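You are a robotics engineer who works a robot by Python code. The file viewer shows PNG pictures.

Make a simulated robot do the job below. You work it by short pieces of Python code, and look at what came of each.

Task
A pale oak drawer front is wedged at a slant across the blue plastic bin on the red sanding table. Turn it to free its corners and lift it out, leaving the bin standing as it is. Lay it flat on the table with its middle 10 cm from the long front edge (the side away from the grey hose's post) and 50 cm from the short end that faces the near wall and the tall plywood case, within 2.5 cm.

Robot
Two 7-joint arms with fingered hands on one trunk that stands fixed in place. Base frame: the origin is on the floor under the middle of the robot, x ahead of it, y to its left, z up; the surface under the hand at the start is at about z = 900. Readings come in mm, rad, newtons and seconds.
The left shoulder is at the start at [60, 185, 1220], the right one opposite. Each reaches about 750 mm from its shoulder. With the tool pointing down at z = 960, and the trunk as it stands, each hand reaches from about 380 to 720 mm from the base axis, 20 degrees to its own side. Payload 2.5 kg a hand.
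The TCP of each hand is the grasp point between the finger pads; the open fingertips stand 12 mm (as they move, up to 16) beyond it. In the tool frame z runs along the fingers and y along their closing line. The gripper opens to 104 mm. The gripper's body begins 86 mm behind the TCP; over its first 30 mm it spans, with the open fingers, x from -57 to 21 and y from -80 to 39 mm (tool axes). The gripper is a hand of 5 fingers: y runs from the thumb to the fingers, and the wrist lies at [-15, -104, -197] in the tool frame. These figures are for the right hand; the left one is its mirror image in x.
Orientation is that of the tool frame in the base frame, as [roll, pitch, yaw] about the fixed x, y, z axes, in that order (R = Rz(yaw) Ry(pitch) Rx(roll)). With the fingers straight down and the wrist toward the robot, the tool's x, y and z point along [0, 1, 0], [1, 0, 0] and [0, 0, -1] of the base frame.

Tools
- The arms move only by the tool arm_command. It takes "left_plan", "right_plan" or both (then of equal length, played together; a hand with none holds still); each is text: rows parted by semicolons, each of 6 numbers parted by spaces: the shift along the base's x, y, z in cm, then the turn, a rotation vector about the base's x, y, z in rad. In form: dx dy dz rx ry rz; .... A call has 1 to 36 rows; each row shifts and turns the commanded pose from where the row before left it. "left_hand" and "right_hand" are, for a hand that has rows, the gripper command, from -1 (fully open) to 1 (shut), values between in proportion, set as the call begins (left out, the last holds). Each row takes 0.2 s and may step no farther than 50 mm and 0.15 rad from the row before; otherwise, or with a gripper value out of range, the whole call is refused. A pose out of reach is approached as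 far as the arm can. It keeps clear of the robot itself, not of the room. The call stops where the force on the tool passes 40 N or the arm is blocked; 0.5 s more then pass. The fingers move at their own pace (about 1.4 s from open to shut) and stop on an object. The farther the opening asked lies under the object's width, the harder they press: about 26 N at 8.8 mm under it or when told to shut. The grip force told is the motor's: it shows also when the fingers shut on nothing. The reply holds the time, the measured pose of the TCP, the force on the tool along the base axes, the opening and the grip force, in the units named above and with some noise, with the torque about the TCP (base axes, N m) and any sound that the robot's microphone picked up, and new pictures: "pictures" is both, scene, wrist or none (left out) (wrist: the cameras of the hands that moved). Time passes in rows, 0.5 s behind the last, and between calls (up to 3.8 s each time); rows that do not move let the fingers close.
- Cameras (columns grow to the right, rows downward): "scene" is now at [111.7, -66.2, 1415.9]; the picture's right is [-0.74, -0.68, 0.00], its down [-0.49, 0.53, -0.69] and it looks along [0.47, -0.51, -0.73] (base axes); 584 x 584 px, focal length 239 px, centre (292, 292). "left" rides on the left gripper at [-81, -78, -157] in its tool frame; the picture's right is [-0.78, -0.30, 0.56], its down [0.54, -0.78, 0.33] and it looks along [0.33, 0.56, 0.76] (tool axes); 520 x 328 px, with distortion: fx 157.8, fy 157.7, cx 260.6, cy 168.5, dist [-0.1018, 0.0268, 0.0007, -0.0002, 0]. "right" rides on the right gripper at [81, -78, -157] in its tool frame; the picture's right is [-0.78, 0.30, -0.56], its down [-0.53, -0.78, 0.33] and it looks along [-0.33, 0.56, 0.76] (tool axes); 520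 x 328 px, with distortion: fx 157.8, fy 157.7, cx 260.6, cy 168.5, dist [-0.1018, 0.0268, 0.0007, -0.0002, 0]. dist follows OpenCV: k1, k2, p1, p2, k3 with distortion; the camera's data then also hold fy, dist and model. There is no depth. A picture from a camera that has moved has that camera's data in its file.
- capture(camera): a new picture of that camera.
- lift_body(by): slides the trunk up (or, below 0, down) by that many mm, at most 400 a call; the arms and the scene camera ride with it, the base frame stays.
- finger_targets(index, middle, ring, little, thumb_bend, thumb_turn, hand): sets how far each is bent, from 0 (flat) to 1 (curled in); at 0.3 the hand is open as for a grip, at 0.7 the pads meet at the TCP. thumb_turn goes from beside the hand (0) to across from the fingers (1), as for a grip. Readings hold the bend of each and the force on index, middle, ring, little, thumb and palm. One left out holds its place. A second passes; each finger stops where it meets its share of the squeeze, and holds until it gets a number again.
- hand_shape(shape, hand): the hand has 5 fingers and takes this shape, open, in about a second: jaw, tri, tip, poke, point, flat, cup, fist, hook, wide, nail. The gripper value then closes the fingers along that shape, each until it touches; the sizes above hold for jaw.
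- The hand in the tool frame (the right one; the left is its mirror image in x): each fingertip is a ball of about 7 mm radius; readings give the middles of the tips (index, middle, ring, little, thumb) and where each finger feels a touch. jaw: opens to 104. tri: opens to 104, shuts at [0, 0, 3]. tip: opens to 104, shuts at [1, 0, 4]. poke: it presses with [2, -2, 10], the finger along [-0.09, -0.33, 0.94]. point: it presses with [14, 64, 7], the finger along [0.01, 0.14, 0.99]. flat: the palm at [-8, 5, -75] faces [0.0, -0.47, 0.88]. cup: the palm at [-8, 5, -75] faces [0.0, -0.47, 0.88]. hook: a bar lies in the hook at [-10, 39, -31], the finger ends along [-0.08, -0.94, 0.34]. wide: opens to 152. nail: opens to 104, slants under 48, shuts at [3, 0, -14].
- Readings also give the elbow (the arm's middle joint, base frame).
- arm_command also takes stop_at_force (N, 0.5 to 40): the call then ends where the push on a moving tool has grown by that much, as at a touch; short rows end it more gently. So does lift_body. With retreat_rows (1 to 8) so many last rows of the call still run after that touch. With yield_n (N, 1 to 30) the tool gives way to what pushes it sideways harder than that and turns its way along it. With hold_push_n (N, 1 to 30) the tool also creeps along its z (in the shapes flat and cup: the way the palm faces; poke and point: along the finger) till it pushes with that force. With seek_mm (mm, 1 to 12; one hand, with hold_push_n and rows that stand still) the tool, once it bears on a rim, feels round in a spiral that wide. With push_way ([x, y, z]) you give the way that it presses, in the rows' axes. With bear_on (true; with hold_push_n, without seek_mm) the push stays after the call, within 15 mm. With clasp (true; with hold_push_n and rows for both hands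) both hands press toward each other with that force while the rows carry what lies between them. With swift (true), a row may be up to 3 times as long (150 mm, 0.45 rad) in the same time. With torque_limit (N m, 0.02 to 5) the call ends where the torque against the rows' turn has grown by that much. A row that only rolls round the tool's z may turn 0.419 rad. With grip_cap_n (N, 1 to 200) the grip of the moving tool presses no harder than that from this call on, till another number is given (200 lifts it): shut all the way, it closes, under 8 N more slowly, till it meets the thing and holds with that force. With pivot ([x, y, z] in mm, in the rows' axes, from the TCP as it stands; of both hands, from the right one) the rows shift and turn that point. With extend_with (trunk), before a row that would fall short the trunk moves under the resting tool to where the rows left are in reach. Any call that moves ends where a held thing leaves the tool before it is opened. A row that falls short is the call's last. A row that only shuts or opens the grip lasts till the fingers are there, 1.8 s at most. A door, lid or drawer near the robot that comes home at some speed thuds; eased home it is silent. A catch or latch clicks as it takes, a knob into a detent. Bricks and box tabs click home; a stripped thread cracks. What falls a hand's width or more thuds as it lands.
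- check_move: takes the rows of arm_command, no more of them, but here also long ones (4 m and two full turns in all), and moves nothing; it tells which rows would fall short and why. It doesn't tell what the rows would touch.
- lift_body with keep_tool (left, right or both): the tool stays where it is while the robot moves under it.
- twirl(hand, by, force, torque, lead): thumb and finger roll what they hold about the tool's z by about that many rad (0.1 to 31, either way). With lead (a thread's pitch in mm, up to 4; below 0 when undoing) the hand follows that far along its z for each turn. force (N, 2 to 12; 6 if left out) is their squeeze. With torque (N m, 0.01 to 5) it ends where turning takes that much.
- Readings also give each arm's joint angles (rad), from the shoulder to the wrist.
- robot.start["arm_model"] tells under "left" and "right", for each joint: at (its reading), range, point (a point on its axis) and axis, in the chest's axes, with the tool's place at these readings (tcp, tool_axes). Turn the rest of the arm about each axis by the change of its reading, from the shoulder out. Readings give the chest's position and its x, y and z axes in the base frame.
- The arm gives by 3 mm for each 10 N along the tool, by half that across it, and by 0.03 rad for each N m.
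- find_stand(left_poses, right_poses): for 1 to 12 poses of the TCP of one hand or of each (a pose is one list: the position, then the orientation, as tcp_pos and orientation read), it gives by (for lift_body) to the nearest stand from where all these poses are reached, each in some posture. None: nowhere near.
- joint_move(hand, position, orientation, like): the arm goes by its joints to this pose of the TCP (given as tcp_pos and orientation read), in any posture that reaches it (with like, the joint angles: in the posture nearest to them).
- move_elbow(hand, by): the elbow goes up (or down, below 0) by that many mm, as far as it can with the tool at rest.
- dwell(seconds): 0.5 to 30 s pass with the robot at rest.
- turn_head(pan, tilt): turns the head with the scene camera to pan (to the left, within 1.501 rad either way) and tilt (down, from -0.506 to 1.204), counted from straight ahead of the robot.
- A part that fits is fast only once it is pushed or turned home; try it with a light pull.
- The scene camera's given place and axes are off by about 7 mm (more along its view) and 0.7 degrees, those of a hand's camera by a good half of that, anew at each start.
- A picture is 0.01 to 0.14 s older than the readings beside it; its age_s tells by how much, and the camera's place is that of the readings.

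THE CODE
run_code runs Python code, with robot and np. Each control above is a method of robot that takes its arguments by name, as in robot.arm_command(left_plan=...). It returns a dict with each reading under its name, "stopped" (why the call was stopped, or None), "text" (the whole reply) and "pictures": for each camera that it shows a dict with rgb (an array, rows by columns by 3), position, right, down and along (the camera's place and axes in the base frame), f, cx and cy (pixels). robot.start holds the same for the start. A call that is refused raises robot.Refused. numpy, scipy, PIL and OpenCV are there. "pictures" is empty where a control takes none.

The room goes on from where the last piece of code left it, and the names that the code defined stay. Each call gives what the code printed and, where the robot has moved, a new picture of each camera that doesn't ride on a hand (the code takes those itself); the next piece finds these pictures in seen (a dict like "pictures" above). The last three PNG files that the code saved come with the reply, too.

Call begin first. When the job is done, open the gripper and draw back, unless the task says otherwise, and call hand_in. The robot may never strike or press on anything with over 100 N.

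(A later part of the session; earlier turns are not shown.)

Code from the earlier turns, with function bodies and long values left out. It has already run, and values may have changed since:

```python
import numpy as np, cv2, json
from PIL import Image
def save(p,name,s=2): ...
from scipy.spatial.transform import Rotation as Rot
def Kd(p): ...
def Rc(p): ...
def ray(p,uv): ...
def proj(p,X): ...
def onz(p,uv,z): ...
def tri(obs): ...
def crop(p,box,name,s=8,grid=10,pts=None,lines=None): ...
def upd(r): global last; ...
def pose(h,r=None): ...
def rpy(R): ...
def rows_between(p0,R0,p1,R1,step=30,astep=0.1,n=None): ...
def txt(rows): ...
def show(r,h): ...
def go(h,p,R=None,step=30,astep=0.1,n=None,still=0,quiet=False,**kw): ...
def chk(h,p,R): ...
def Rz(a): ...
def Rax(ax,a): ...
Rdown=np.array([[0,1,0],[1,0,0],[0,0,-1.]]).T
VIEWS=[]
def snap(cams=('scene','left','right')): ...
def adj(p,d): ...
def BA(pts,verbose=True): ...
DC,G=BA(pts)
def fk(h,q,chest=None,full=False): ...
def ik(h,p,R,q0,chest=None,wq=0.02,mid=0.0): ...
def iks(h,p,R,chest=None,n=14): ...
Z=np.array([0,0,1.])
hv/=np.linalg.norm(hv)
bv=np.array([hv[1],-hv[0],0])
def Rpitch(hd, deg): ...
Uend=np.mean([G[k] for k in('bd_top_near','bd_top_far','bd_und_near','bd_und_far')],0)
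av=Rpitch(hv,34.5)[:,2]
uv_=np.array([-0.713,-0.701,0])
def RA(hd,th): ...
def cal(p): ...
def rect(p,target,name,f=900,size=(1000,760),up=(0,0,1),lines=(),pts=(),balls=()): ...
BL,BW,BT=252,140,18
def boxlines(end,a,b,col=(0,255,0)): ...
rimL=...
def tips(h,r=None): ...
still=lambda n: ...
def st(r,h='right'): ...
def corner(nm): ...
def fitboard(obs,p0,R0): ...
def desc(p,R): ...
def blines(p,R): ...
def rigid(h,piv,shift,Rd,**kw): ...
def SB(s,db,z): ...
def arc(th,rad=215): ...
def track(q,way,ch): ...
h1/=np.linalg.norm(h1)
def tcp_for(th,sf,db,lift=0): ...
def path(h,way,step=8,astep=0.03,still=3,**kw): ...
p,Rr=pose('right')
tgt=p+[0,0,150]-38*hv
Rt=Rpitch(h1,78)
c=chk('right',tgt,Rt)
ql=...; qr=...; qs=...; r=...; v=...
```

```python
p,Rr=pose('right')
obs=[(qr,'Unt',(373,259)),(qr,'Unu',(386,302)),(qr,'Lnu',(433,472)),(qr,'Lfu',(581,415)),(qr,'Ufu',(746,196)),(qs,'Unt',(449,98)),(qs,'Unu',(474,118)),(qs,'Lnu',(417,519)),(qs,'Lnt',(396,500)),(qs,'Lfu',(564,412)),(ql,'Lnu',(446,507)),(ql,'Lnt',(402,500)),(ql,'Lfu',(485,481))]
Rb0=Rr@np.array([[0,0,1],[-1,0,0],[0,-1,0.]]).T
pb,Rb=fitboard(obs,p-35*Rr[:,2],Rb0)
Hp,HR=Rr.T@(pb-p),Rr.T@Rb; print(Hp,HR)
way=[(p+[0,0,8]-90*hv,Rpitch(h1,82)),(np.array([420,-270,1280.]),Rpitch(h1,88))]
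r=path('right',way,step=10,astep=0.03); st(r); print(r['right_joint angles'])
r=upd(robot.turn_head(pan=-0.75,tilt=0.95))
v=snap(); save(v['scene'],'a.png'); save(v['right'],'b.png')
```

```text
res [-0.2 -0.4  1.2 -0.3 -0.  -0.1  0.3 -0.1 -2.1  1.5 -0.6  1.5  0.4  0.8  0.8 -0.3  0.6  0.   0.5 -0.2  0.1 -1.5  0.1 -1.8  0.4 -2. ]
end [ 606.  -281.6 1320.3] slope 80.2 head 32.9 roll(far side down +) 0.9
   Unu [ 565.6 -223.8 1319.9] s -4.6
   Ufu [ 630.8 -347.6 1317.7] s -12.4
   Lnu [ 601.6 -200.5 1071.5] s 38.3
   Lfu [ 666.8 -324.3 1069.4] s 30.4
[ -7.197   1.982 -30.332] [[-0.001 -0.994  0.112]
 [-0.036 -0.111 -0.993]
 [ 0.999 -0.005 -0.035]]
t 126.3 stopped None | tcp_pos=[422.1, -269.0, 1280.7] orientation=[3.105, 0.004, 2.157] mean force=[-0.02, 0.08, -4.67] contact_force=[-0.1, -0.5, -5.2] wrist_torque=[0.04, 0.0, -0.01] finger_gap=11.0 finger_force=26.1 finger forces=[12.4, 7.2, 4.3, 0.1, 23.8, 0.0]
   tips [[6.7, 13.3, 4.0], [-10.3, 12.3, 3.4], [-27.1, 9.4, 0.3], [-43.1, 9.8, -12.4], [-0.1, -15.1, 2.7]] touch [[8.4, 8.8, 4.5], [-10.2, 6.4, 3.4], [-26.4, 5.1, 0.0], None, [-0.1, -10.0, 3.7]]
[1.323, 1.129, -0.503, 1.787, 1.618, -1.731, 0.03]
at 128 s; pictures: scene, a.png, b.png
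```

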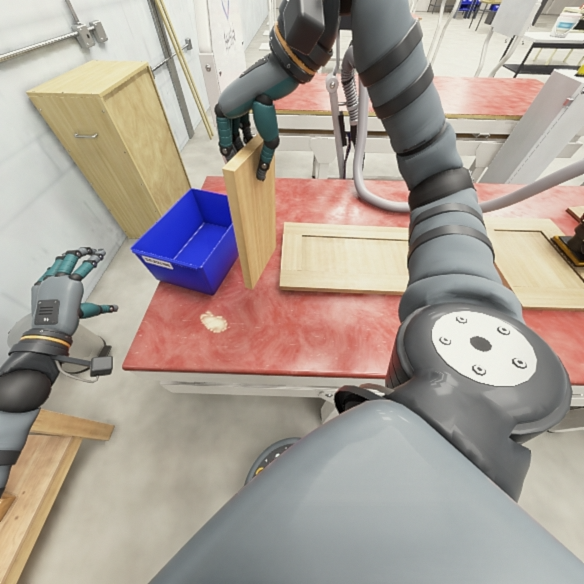

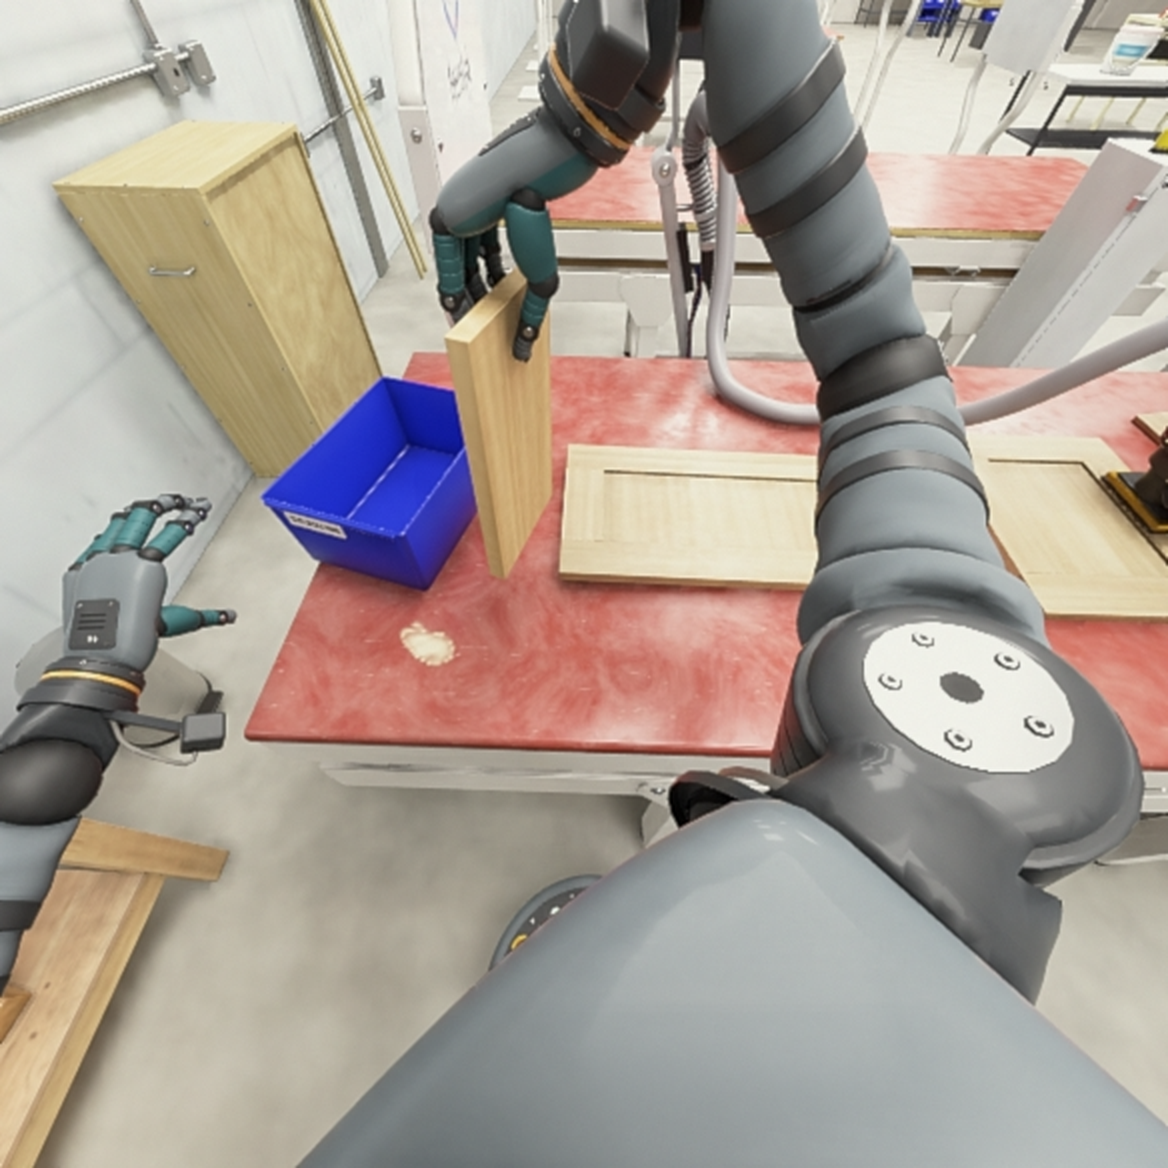

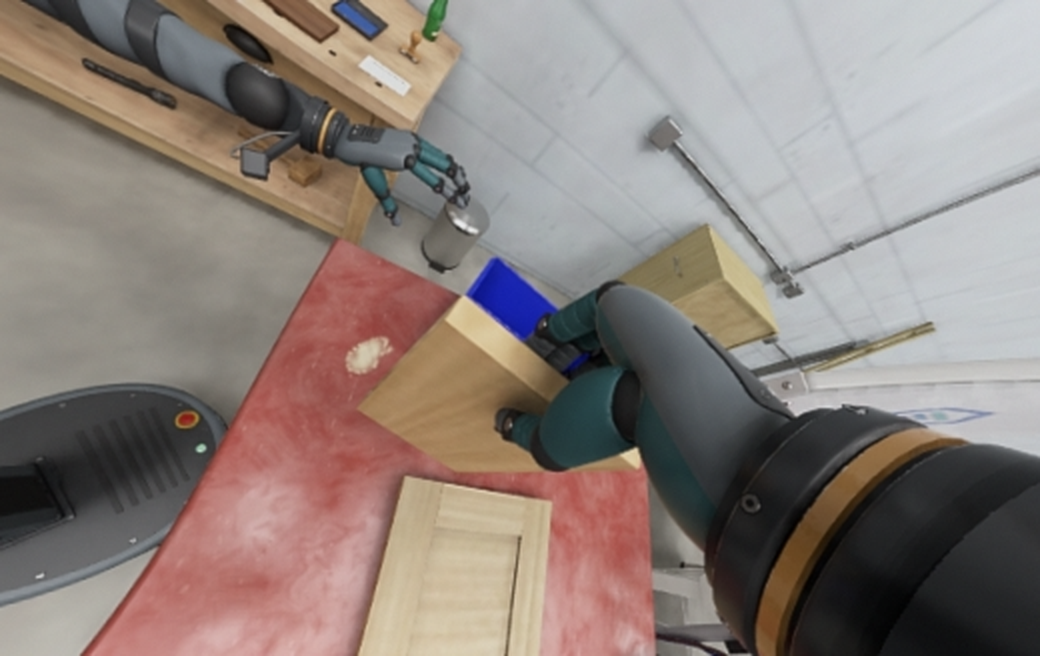

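```python
O=G['tab_nl']*[1,1,0]+[0,0,900]
uv_/=np.linalg.norm(uv_); wv=np.array([-uv_[1],uv_[0],0]); print(uv_,wv)
def TW(u,w,z=900): return O*[1,1,0]+u*uv_+w*wv+z*Z
def uw(X): d=np.array(X)-O; return np.array([d@uv_,d@wv,X[2]])
def ortho(p,z=900,ur=(-60,940),wr=(-60,340),sc=1,grid=True):
    p=cal(p); us=np.arange(ur[0],ur[1],1/sc); ws=np.arange(wr[1],wr[0],-1/sc)
    U,W=np.meshgrid(us,ws); X=O*[1,1,0]+U[...,None]*uv_+W[...,None]*wv+z*Z
    Y=(X.reshape(-1,3)-p['position'])@Rc(p); K,d=Kd(p)
    x=Y[:,0]/Y[:,2]; y=Y[:,1]/Y[:,2]; r2=x*x+y*y; k=1+d[0]*r2+d[1]*r2*r2
    xd=x*k+2*d[2]*x*y+d[3]*(r2+2*x*x); yd=y*k+d[2]*(r2+2*y*y)+2*d[3]*x*y
    mx=np.where(Y[:,2]>0,K[0,0]*xd+K[0,2],-9); my=K[1,1]*yd+K[1,2]
    im=cv2.remap(np.asarray(p['rgb']).astype(np.uint8),mx.reshape(U.shape).astype('f4'),my.reshape(U.shape).astype('f4'),cv2.INTER_CUBIC)
    I=lambda u,w:(int(round((u-ur[0])*sc)),int(round((wr[1]-w)*sc)))
    if grid:
        cv2.line(im,I(0,0),I(2000,0),(0,255,0),1); cv2.line(im,I(0,0),I(0,1000),(0,255,0),1)
        cv2.drawMarker(im,I(500,100),(0,0,255),cv2.MARKER_CROSS,20,1)
        for u in range(0,1000,100):
            cv2.putText(im,str(u),I(u,-30),0,0.4,(0,0,0),1)
            for w in range(0,900,100): cv2.circle(im,I(u,w),1,(0,255,255),-1)
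    return im
for p in VIEWS: print(p['id'],p['cam'],uw(p['position']).round(0),end=' | ')
Image.fromarray(np.vstack([ortho(VIEWS[i]) for i in (9,12,6)])).save('a.png')
Image.fromarray(np.vstack([ortho(VIEWS[i]) for i in (2,len(VIEWS)-1,len(VIEWS)-3)])).save('b.png')
```

```text
[-0.713 -0.701  0.   ] [ 0.701 -0.713  0.   ]
0 scene [ 410. -172. 1416.] | 1 left [ 325.   10. 1377.] | 2 right [ 494.   59. 1416.] | 3 left [ 128.   42. 1287.] | 4 scene [ 407. -170. 1416.] | 5 left [ 127.   42. 1286.] | 6 right [ 370.  282. 1327.] | 7 scene [ 383. -167. 1492.] | 8 left [ 144. -112. 1397.] | 9 right [ 437.  374. 1334.] | 10 scene [ 383. -166. 1492.] | 11 left [ 117.  -51. 1101.] | 12 right [ 394.  384. 1236.] | 13 scene [ 382. -166. 1492.] | 14 left [ 117.  -51. 1100.] | 15 right [ 338.  404. 1203.] | 16 scene [ 382. -165. 1492.] | 17 left [ 117.  -51. 1100.] | 18 right [ 338.  403. 1202.] | 19 scene [ 382. -165. 1492.] | 20 left [ 117.  -51. 1100.] | 21 right [ 340.  403. 1213.] | 22 scene [ 382. -166. 1492.] | 23 left [ 117.  -51. 1100.] | 24 right [ 344.  401. 1234.] | 25 scene [ 382. -166. 1492.] | 26 left [ 117.  -51. 1100.] | 27 right [ 346.  400. 1230.] | 28 scene [ 382. -166. 1492.] | 29 left [ 117.  -51. 1100.] | 30 right [ 345.  400. 1231.] | 31 scene [ 383. -166. 1501.] | 32 left [ 115.  -52. 1111.] | 33 right [ 426.  211. 1142.] | 34 scene [ 382. -166. 1501.] | 35 left [ 115.  -52. 1111.] | 36 right [ 369.  231. 1096.] | 37 scene [ 382. -166. 1501.] | 38 left [ 115.  -52. 1111.] | 39 right [ 366.  232. 1097.] | 40 scene [ 382. -165. 1501.] | 41 left [ 115.  -52. 1111.] | 42 right [ 328.  229. 1209.] | 43 scene [ 381. -165. 1501.] | 44 left [ 115.  -52. 1111.] | 45 right [ 239.  235. 1298.] | 46 scene [ 381. -166. 1501.] | 47 left [ 115.  -52. 1110.] | 48 right [ 238.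  236. 1278.] | 49 scene [ 381. -165. 1501.] | 50 left [ 115.  -51. 1110.] | 51 right [ 295.  224. 1427.] | 52 scene [ 401. -179. 1482.] | 53 left [ 116.  -51. 1112.] | 54 right [ 398.   97. 1437.] |
at 128 s; pictures: a.png, b.png
```

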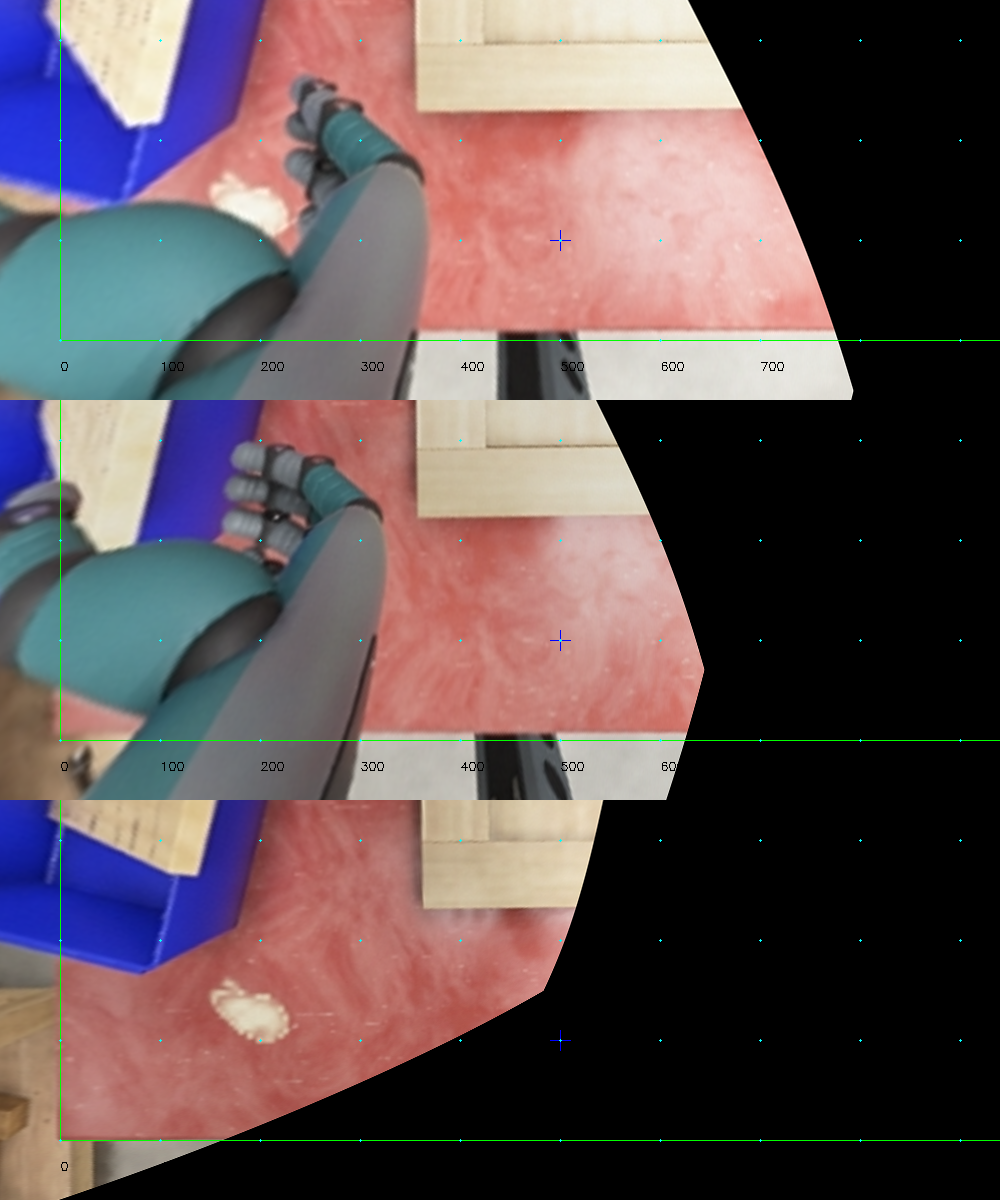

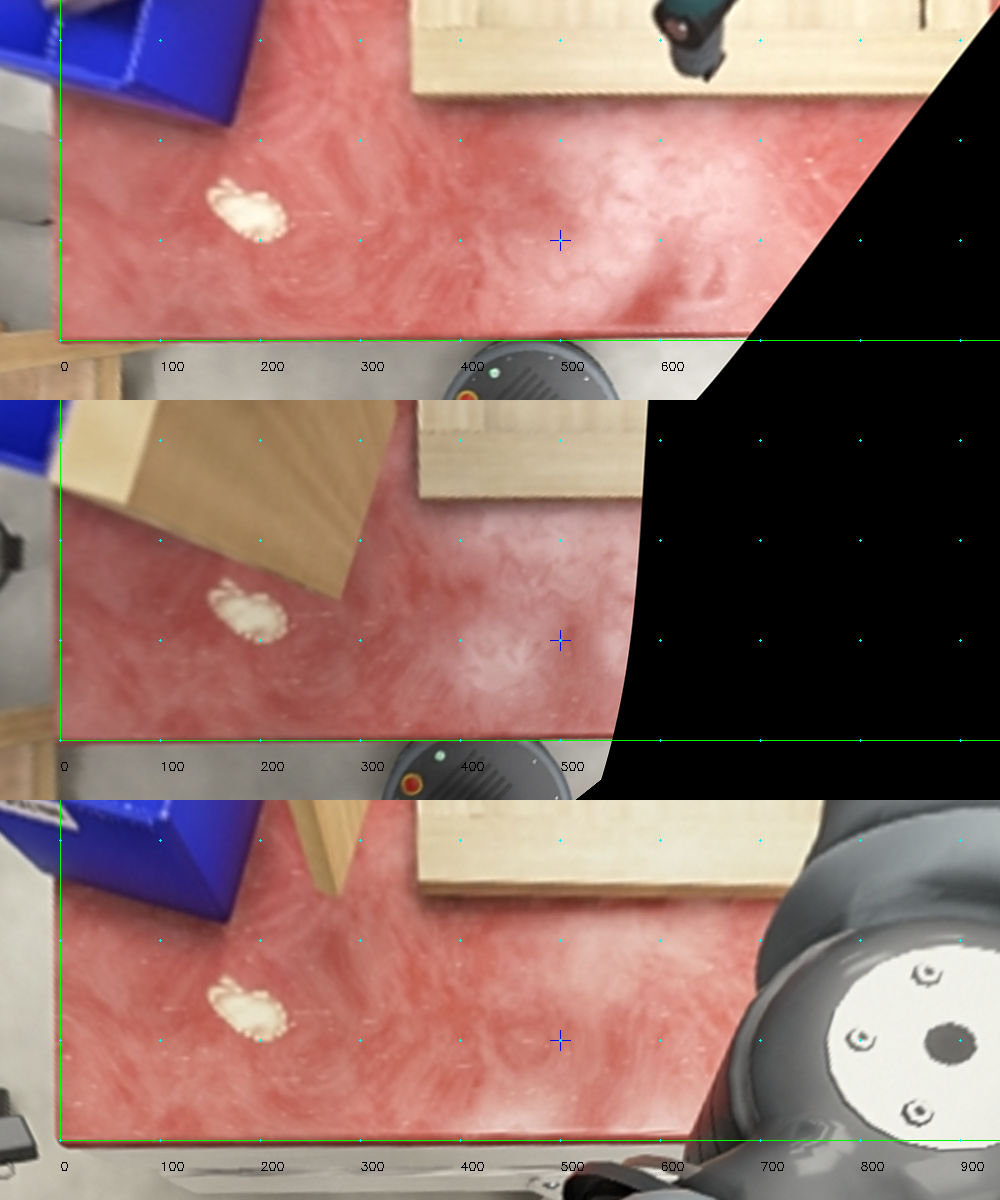

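```python
CT=TW(495,101); print(CT)
p,Rl=pose('left')
r=go('left',[480,60,1170],Rz(-50)@Rpitch(np.array([1.,0,0]),70),quiet=True)
r=go('left',[380,10,1150],Rz(-75)@Rdown,still=1)
# refit board in hand
p,Rr=pose('right')
qs=cal(v['scene']); qr=cal(v['right'])
obs=[(qs,'Unt',(223,167)),(qs,'Unu',(233.5,171)),(qs,'Lnu',(252.5,288.5)),(qs,'Lnt',(245,286.5)),(qs,'Lfu',(275.5,249)),(qr,'Unt',(231,147)),(qr,'Unu',(222,159.5)),(qr,'Lnu',(178.5,204.5)),(qr,'Lfu',(227,235.5)),(qr,'Ufu',(320,234))]
pb,Rb=fitboard(obs,p+Rr@Hp,Rr@HR)
Hp2,HR2=Rr.T@(pb-p),Rr.T@Rb; print(Hp2,HR2)
```

```text
[ 242.45  -319.981  900.   ]
t 132.0 stopped None
   left tcp_pos [379.8, 11.2, 1149.1]
   left orientation [3.137, 0.0, 0.256]
   left contact_force [-0.9, 0.6, -0.5]
   left wrist_torque [0.02, 0.01, -0.01]
   left finger_gap 104.0
   left finger_force 0.1
   left finger forces [0.0, 0.1, 0.0, 0.0, 0.1, 0.0]
   left joint angles [1.398, 0.695, -1.141, 2.016, 1.595, -1.262, -0.019]
   left elbow [278.1, 345.4, 1262.9]
res [-1.   0.2  0.9 -0.9  0.2 -0.  -0.  -0.3  0.5 -2.8  0.6 -0.2  0.   0.3 -2.  -0.9  1.9  0.5 -2.1 -0. ]
end [ 424.  -276.6 1316.3] slope 88.2 head 61.7 roll(far side down +) 1.0
   Unu [ 383.  -219.2 1317.3] s -158.7
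   Ufu [ 449.1 -342.6 1314.8] s -165.5
   Lnu [ 386.7 -212.2 1065.4] s -151.8
   Lfu [ 452.9 -335.5 1062.9] s -158.7
[ -5.666  -1.122 -36.313] [[ 0.02  -0.996  0.092]
 [-0.009 -0.093 -0.996]
 [ 1.     0.019 -0.011]]
at 132 s; pictures: scene
```

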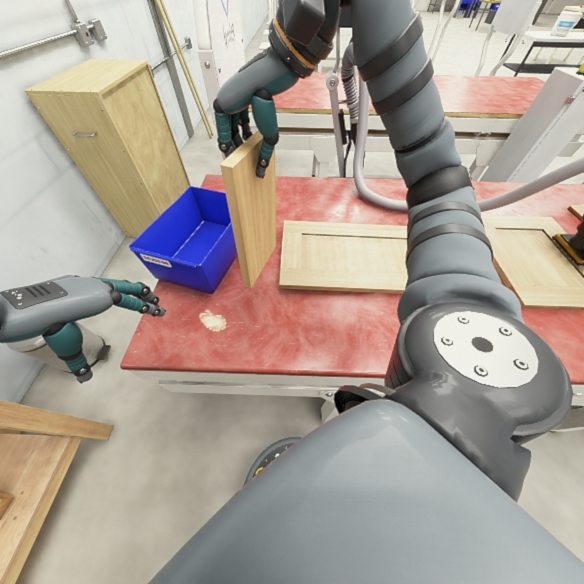

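```python
Hp=np.array([-6,0,-34.]); HR=Rot.from_rotvec([0,0,np.radians(5.7)]).as_matrix()@np.array([[0,-1,0],[0,0,-1],[1,0,0.]]); print(HR)
gB=-HR.T@Hp; print(gB)
def board_at(th,hd,F):
    t=np.radians(th); a=np.cos(t)*hd-np.sin(t)*Z; n=np.sin(t)*hd+np.cos(t)*Z; b=np.cross(-n,a)
    return F-BL*a+9*n,np.array([a,b,-n]).T
def tool_at(th,dl,hd,F,lift=0):
    pb_,Rb_=board_at(th,hd,F)
    return pb_+Rb_@gB+lift*Z, Rax(-Rb_[:,1],dl)@Rb_@HR.T
FT=CT-126*uv_; hd=-uv_
def chkpath(h,way,step=45,astep=0.14):
    p0,R0=pose(h); rows=[]
    for p1,R1 in way:
        rr=rows_between(p0,R0,p1,R1,step,astep); rows+=rr; p0,R0=np.array(p1,float),R1; print(len(rows),end=' ')
    return robot.check_move(**{h+'_plan':txt(rows)})['text']
way=[tool_at(88,0,hd,FT,120),tool_at(75,0,hd,FT,20),tool_at(72,0,hd,FT),tool_at(55,10,hd,FT),tool_at(40,16,hd,FT),tool_at(25,25,hd,FT),tool_at(5,45,hd,FT)]
way.append((way[-1][0]+15*uv_,Rpitch(hd,65))); way.append((way[-1][0]+40*uv_,Rpitch(hd,65)))
for p_,R_ in way: print(p_.round(0),np.degrees(np.arcsin(-R_[2,2])).round(0),(p_+R_@[-15,-104,-197]).round(0))
print(chkpath('right',way))
```

```text
[[ 0.    -0.995  0.099]
 [ 0.    -0.099 -0.995]
 [ 1.     0.     0.   ]]
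[34.    -5.97   0.596]
[ 329. -227. 1238.] 88.0 [ 269. -321. 1431.]
[ 294. -261. 1133.] 75.0 [ 205. -384. 1297.]
[ 286. -269. 1110.] 72.0 [ 191. -398. 1266.]
[ 244. -310. 1083.] 65.0 [ 136. -451. 1219.]
[ 213. -341. 1047.] 56.0 [  92. -495. 1153.]
[ 190. -363. 1000.] 50.0 [  61. -525. 1085.]
[ 174. -379.  927.] 50.0 [  45. -541. 1013.]
[ 163. -390.  927.] 65.0 [  47. -525. 1062.]
[ 135. -418.  927.] 65.0 [  18. -553. 1062.]
3 6 7 9 11 13 15 17 18 every row is in reach
right fingertips at the last pose, as now bent (base frame): [[139.0, -403.0, 930.0], [150.0, -417.0, 930.0], [159.0, -431.0, 932.0], [167.0, -445.0, 943.0], [125.0, -425.0, 919.0]]
at 132 s; pictures: scene
```

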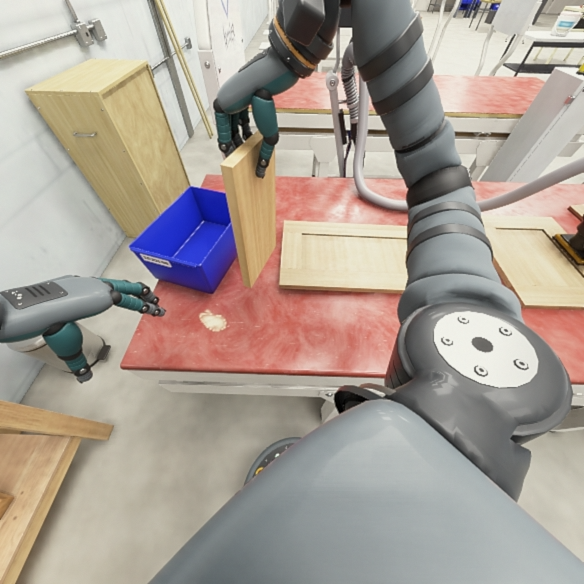

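```python
r=path('right',[tool_at(88,0,hd,FT,120),tool_at(76,0,hd,FT,20)],step=10,astep=0.03); st(r); print(r['right_joint angles'],r['right_elbow'])
def boardnow():
    p,Rr=pose('right'); return p+Rr@Hp,Rr@HR
tgtL=boxlines(CT+126*uv_+9*Z,hd,np.cross(-Z,hd),(0,0,255))
v=snap()
bl=blines(*boardnow())
ql=rect(v['left'],CT+[0,0,100],'a.png',f=900,lines=bl+tgtL)
qr=rect(v['right'],FT+[0,0,120],'b.png',f=450,lines=bl+tgtL)
qs=rect(v['scene'],CT+[0,0,100],'c.png',f=900,lines=bl+tgtL)
```

```text
t 137.4 stopped None | tcp_pos=[293.9, -256.9, 1134.6] orientation=[2.902, 0.02, 2.443] mean force=[-0.31, -0.08, -4.86] contact_force=[0.5, -0.1, -3.4] wrist_torque=[-0.08, 0.07, 0.02] finger_gap=11.1 finger_force=25.9 finger forces=[12.6, 6.8, 3.7, 0.1, 24.1, 0.0]
   tips [[6.7, 13.3, 4.0], [-11.5, 11.3, 3.2], [-27.5, 8.5, 0.1], [-43.1, 9.8, -12.4], [0.6, -14.9, 3.2]] touch [[7.0, 8.8, 2.6], [-9.5, 6.2, 2.7], [-26.8, 3.7, -0.5], None, [0.0, -11.5, 3.8]]
[1.11, 2.087, -1.22, 2.349, 2.388, -0.696, -0.981] [-45.3, -431.1, 1349.7]
at 137 s; pictures: scene, a.png, b.png, c.png
```

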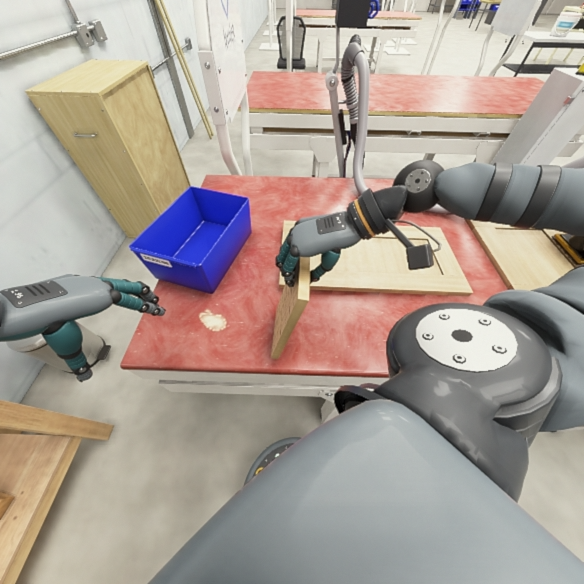

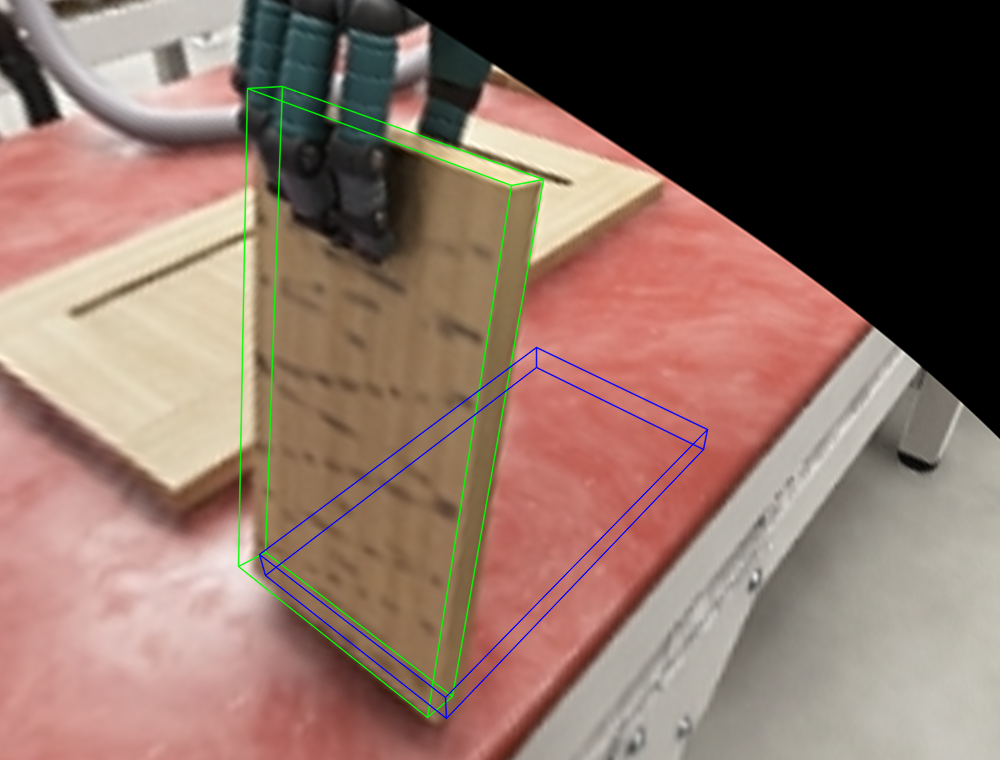

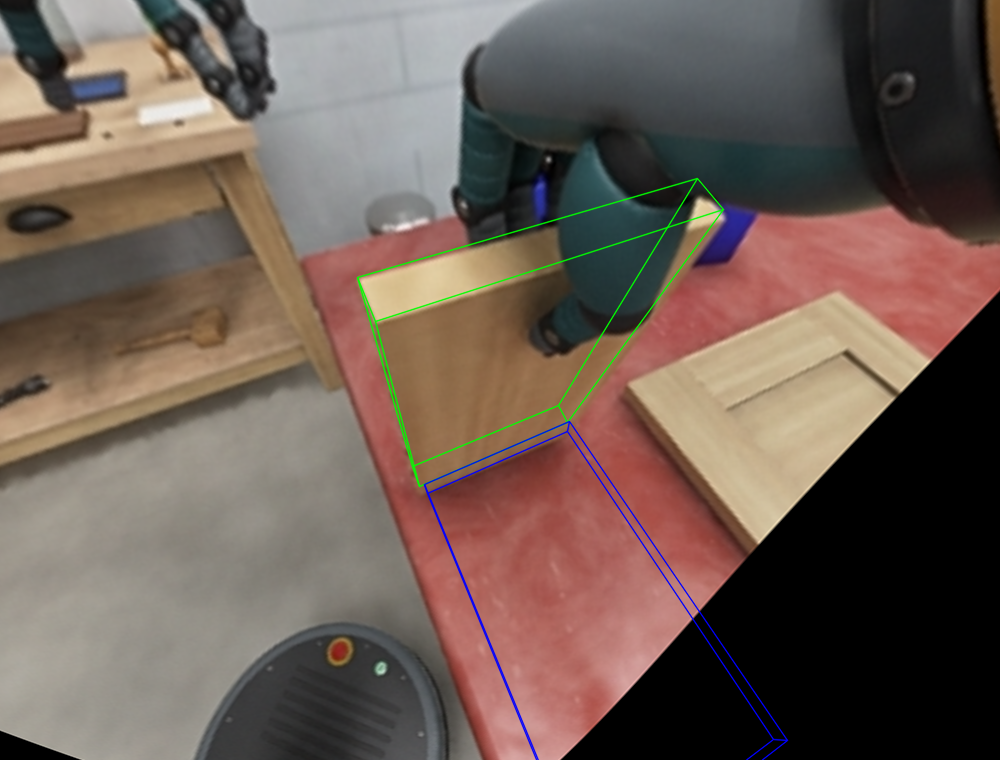

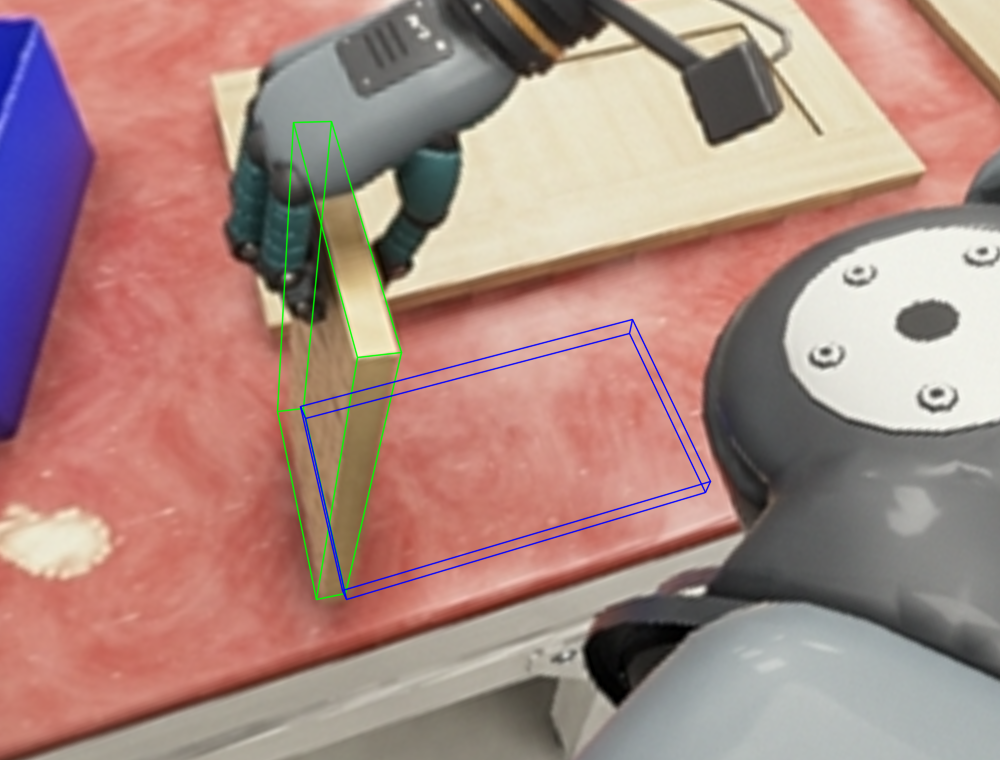

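```python
p,Rr=pose('right')
obs=[(ql,'Unt',(511,186)),(ql,'Unu',(542,180)),(ql,'Lnt',(432,720)),(ql,'Lft',(254,566)),(qr,'Unt',(359,279)),(qr,'Unu',(376,321)),(qr,'Ufu',(722,216)),(qr,'Lnu',(421,492)),(qs,'Unt',(357,357)),(qs,'Unu',(400,353)),(qs,'Lnt',(319,600)),(qs,'Lnu',(346,595))]
pb,Rb=fitboard(obs,*boardnow())
print(Rr.T@(pb-p),Rr.T@Rb)
for nm in('Lnu','Lfu'): print(uw(pb+Rb@corner(nm)))
```

```text
res [-0.5  0.4 -0.2  0.3  0.4 -0.8 -1.4  0.1 -0.3 -0.4 -0.   0.5  0.5  0.2 -0.8 -0.5 -0.3  0.1 -0.  -0.   0.6  0.2  1.   0. ]
end [ 292.8 -267.  1166. ] slope 77.1 head 47.3 roll(far side down +) 0.8
   Unu [ 238.  -222.4 1165. ] s -284.6
   Ufu [ 334.8 -323.6 1163. ] s -253.8
   Lnu [ 276.2 -181.   919.4] s -230.5
   Lfu [ 373.  -282.2  917.4] s -199.7
[ -6.22   -0.775 -32.42 ] [[ 0.009 -0.993  0.114]
 [-0.014 -0.114 -0.993]
 [ 1.     0.007 -0.015]]
[373.472  25.602 919.4  ]
[375.412 165.574 917.404]
at 137 s; pictures: none, as the robot has not moved
```

```python
Hp,HR=Rr.T@(pb-p),Rr.T@Rb; gB=-HR.T@Hp; print(gB)
pt,Rt=tool_at(76,0,hd,FT,12); print(pt-p)
r=go('right',pt,Rt,n=5,still=3,quiet=True); st(r)
r=upd(robot.arm_command(right_plan=txt([np.r_[0,0,-0.1,0,0,0]]*20),stop_at_force=2.5)); st(r)
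r=upd(robot.dwell(seconds=0.8)); st(r)
pb,Rb=boardnow()
for nm in('Lnu','Lfu'): print(uw(pb+Rb@corner(nm)))
```

```text
[32.46  -6.031 -0.555]
[ 2.909 -1.18  -7.27 ]
t 139.1 stopped None | tcp_pos=[297.1, -258.3, 1126.3] orientation=[2.881, 0.032, 2.458] mean force=[0.34, -0.05, -4.31] contact_force=[0.3, 0.7, -4.8] wrist_torque=[-0.03, 0.09, 0.01] finger_gap=11.1 finger_force=25.9 finger forces=[12.5, 6.7, 3.8, 0.1, 24.2, 0.0]
   tips [[6.7, 13.3, 4.0], [-11.5, 11.3, 3.2], [-27.5, 8.5, 0.1], [-43.1, 9.8, -12.4], [0.6, -14.9, 3.2]] touch [[7.6, 8.2, 3.3], [-10.1, 5.8, 3.5], [-27.0, 3.9, -0.3], None, [-0.1, -11.2, 3.0]]
t 141.1 stopped stopped in row 7 (right hand): the force on the tool changed by as much as was asked; the commanded pose now lies on the row's line, as far along as the tool got | tcp_pos=[298.7, -257.6, 1120.1] orientation=[2.883, 0.032, 2.458] mean force=None contact_force=[0.0, -0.2, -3.4] wrist_torque=[-0.07, 0.05, 0.02] finger_gap=11.1 finger_force=25.8 finger forces=[12.7, 6.9, 3.6, 0.0, 24.3, 0.0]
   tips [[6.7, 13.3, 4.0], [-11.5, 11.3, 3.2], [-27.5, 8.5, 0.1], [-43.1, 9.8, -12.4], [0.6, -14.9, 3.2]] touch [[7.0, 9.3, 3.4], [-9.8, 5.4, 3.5], [-26.3, 3.5, -0.5], None, [0.3, -11.1, 3.4]]
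t 141.9 stopped None | tcp_pos=[298.7, -257.6, 1120.2] orientation=[2.881, 0.032, 2.458] mean force=[-0.16, 0.18, -4.02] contact_force=[-0.4, 0.0, -4.3] wrist_torque=[-0.03, 0.07, 0.02] finger_gap=11.3 finger_force=26.0 finger forces=[12.5, 7.5, 3.9, 0.0, 24.7, 0.0]
   tips [[5.7, 12.8, 2.6], [-11.5, 11.3, 3.2], [-27.5, 8.5, 0.1], [-43.1, 9.8, -12.4], [-0.1, -15.1, 3.1]] touch [[6.3, 8.6, 3.2], [-9.2, 7.1, 3.3], [-26.1, 5.3, 0.0], None, [0.3, -10.4, 3.0]]
[366.806  30.91  905.296]
[366.541 170.908 904.651]
at 142 s; pictures: scene
```

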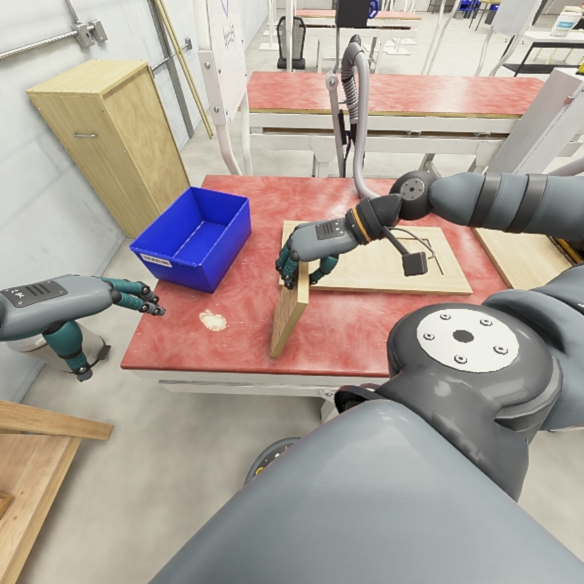

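```python
r=upd(robot.arm_command(right_plan=txt([np.r_[0,0,-0.05,0,0,0]]*3+[np.zeros(6)]*4))); st(r)
r=upd(robot.arm_command(right_plan=still(5),right_hand=1,grip_cap_n=12)); st(r)
pb,Rb=boardnow()
for nm in('Lnu','Lfu'): print(uw(pb+Rb@corner(nm)))
```

```text
t 143.3 stopped None | tcp_pos=[298.2, -257.5, 1119.9] orientation=[2.881, 0.032, 2.458] mean force=[-1.33, 0.59, -0.24] contact_force=[-2.2, 0.7, 0.6] wrist_torque=[-0.06, 0.05, 0.01] finger_gap=11.3 finger_force=25.7 finger forces=[12.5, 7.7, 3.9, 0.1, 25.0, 0.0]
   tips [[5.1, 12.6, 3.0], [-11.5, 11.3, 3.2], [-27.5, 8.5, 0.1], [-43.1, 9.8, -12.4], [-0.1, -15.1, 3.1]] touch [[5.9, 9.2, 3.0], [-10.1, 7.2, 3.1], [-26.5, 4.1, -0.1], None, [-1.1, -9.9, 2.2]]
t 144.4 stopped None | tcp_pos=[298.3, -257.5, 1120.0] orientation=[2.881, 0.032, 2.458] mean force=[-1.86, 0.66, 0.49] contact_force=[-2.0, 1.2, 0.7] wrist_torque=[-0.02, 0.06, -0.05] finger_gap=12.3 finger_force=12.7 finger forces=[6.1, 4.0, 1.6, 0.0, 12.5, 0.0]
   tips [[6.9, 12.6, 4.5], [-11.5, 11.3, 3.2], [-26.6, 10.2, 0.8], [-43.1, 9.8, -12.4], [-1.1, -16.3, 2.7]] touch [[7.0, 7.7, 3.5], [-9.6, 5.9, 3.2], [-26.3, 3.6, 0.2], None, [-1.0, -11.2, 3.1]]
[367.021  30.558 905.096]
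[366.757 170.556 904.451]
at 144 s; pictures: scene
```

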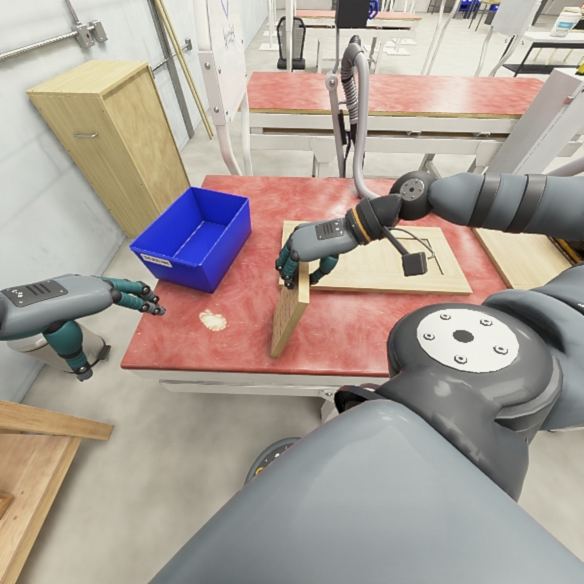

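```python
FT2=TW(367.5,100.7,904.3)
way=[tool_at(th,dl,hd,FT2) for th,dl in [(71,1),(66,3),(60,6),(54,9),(48,12),(42,14)]]
print(way[0][0]-pose('right')[0])
r=path('right',way,step=5,astep=0.03,still=4); st(r); print(r['right_joint angles'],r['right_elbow'])
v=snap()
bl=blines(*board_at(42,hd,FT2))
ql=rect(v['left'],CT+[0,0,60],'a.png',f=900,lines=bl+tgtL)
qr=rect(v['right'],pose('right')[0]+30*hd-30*Z,'b.png',f=550,lines=bl+tgtL)
qs=rect(v['scene'],CT+[0,0,100],'c.png',f=1100,lines=bl+tgtL)
```

```text
[-13.896 -12.355  -5.01 ]
t 150.9 stopped None | tcp_pos=[215.5, -337.8, 1058.6] orientation=[2.531, 0.077, 2.43] mean force=[-1.14, -3.01, 0.99] contact_force=[-1.3, -2.3, 0.8] wrist_torque=[0.07, -0.09, 0.0] finger_gap=12.6 finger_force=11.9 finger forces=[6.9, 3.5, 0.9, 0.1, 12.5, 0.0]
   tips [[5.0, 12.5, 2.9], [-11.5, 11.3, 3.2], [-27.5, 9.8, 0.0], [-43.1, 9.8, -12.4], [0.7, -17.5, 2.7]] touch [[6.3, 7.6, 3.2], [-10.0, 6.0, 5.1], [-27.3, 3.7, 1.1], None, [-1.3, -11.6, 2.4]]
[1.682, 2.375, -2.091, 1.923, 2.717, -1.138, -1.939] [-118.5, -382.9, 1263.0]
at 151 s; pictures: scene, a.png, b.png, c.png
```

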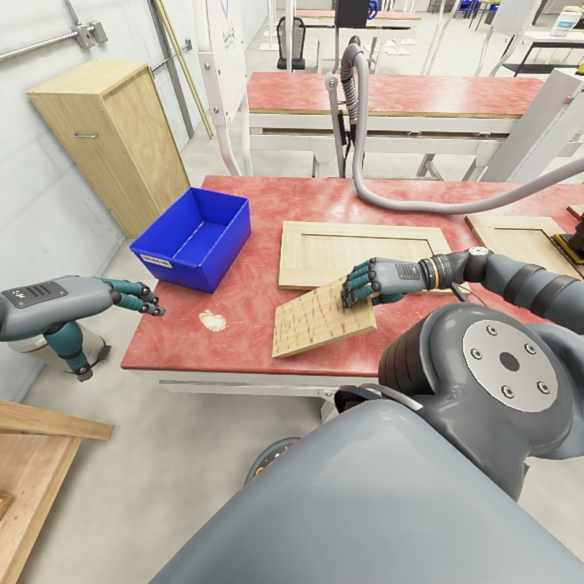

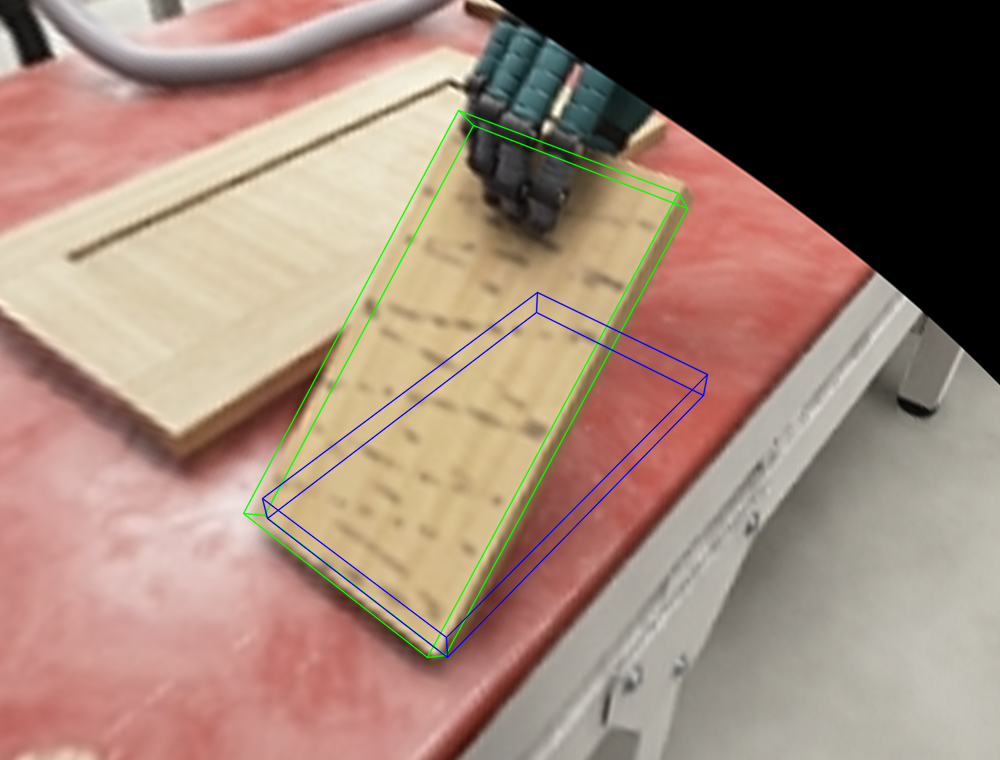

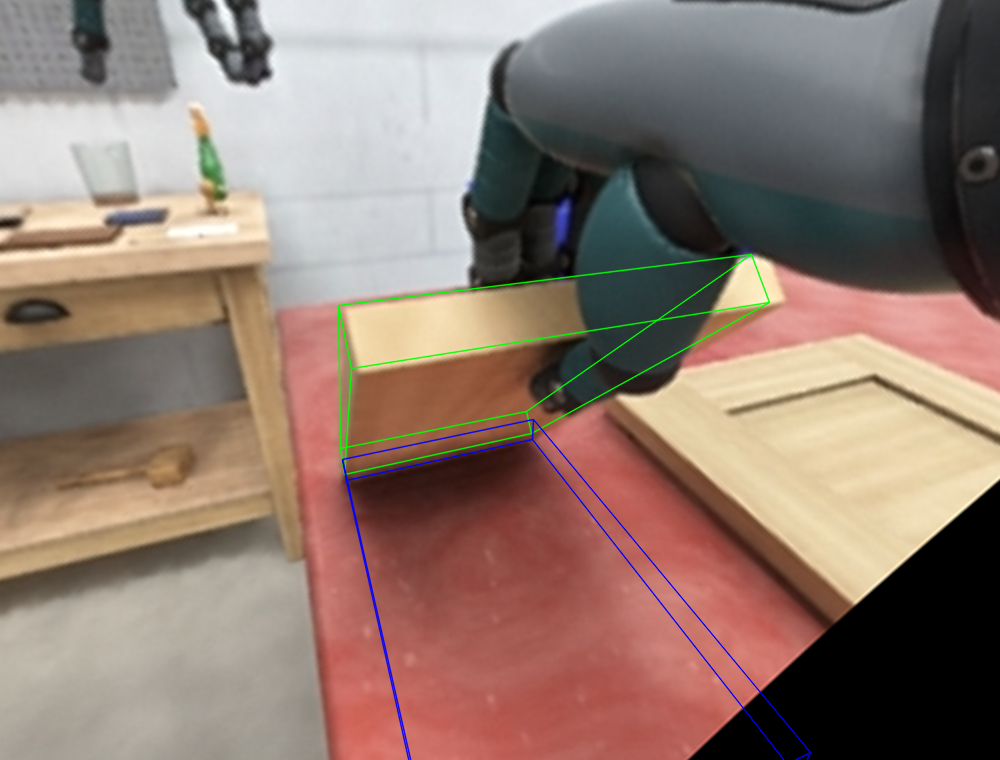

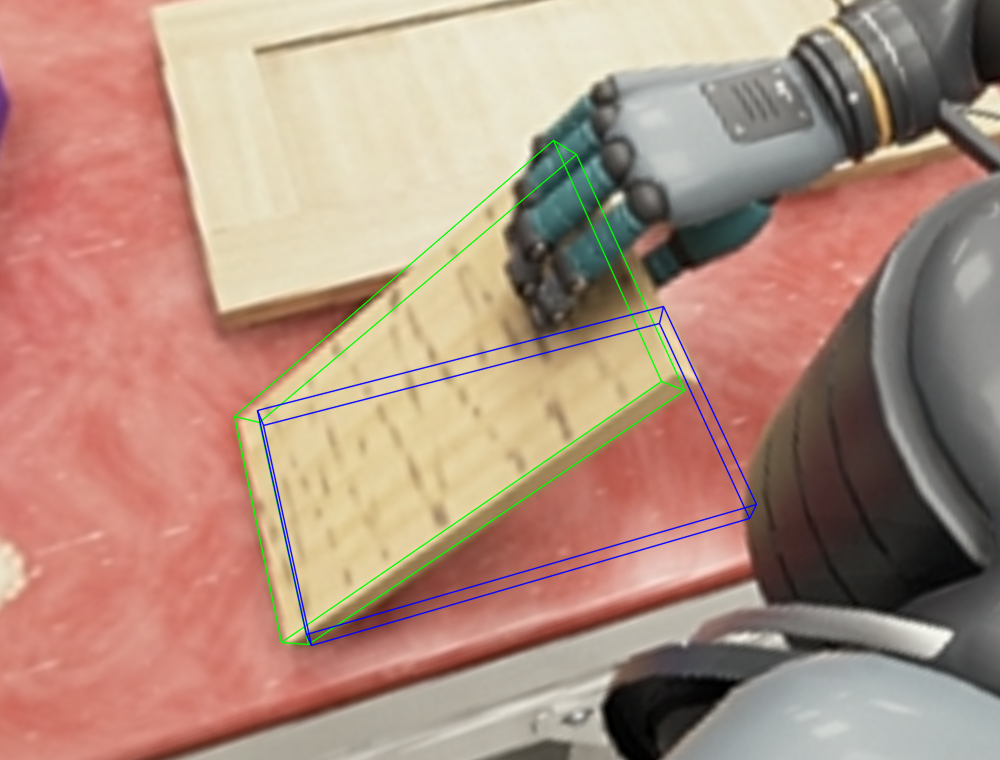

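```python
r=upd(robot.arm_command(right_plan=still(4),right_hand=1,grip_cap_n=6)); st(r)
FT3=TW(369.5,100.7,904.3)
way=[tool_at(th,dl,hd,FT3) for th,dl in [(37,16),(32,19),(27,23),(22,27),(18,31)]]
print(chkpath('right',way))
r=path('right',way,step=4,astep=0.03,still=4); st(r); print(r['right_joint angles'],r['right_elbow'])
v=snap()
bl=blines(*board_at(18,hd,FT3))
ql=rect(v['left'],CT+[0,0,60],'a.png',f=900,lines=bl+tgtL)
qr=rect(v['right'],pose('right')[0]+10*hd-10*Z,'b.png',f=650,lines=bl)
qs=rect(v['scene'],CT+[0,0,50],'c.png',f=1100,lines=bl+tgtL)
```

```text
t 152.2 stopped None | tcp_pos=[215.6, -337.6, 1058.1] orientation=[2.534, 0.076, 2.432] mean force=[-1.18, -2.46, 0.38] contact_force=[-1.4, -1.8, -0.2] wrist_torque=[0.08, -0.02, 0.01] finger_gap=14.8 finger_force=6.3 finger forces=[3.2, 1.3, 0.4, 0.0, 6.6, 0.0]
   tips [[5.3, 13.1, 3.4], [-11.2, 12.0, 3.1], [-27.0, 10.3, -0.2], [-43.1, 9.8, -12.4], [0.7, -17.5, 2.7]] touch [[6.1, 7.9, 4.8], [-10.3, 6.5, 3.8], [-26.0, 3.9, 2.1], None, [-1.0, -11.9, 2.4]]
1 2 3 4 5 every row is in reach
right fingertips at the last pose, as now bent (base frame): [[185.0, -358.0, 987.0], [198.0, -370.0, 988.0], [208.0, -383.0, 990.0], [214.0, -399.0, 1000.0], [177.0, -380.0, 968.0]]
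t 157.9 stopped None | tcp_pos=[182.4, -371.8, 985.1] orientation=[2.383, 0.085, 2.422] mean force=[-2.82, -2.78, 4.08] contact_force=[-2.8, -2.1, 4.0] wrist_torque=[0.79, -0.75, -0.08] finger_gap=17.8 finger_force=5.5 finger forces=[9.2, 10.1, 1.5, 0.0, 17.2, 0.0]
   tips [[6.7, 17.9, 5.7], [-11.4, 16.6, 5.0], [-27.3, 13.3, 0.6], [-43.1, 9.8, -12.4], [-0.2, -20.9, 4.4]] touch [[8.0, 14.8, 6.9], [-7.9, 13.7, 10.4], [-25.8, 7.6, 3.7], None, [0.0, -26.6, -30.5]]
[2.061, 2.419, -2.396, 1.452, 2.651, -1.484, -2.149] [-104.1, -374.8, 1186.8]
at 158 s; pictures: scene, a.png, b.png, c.png
```

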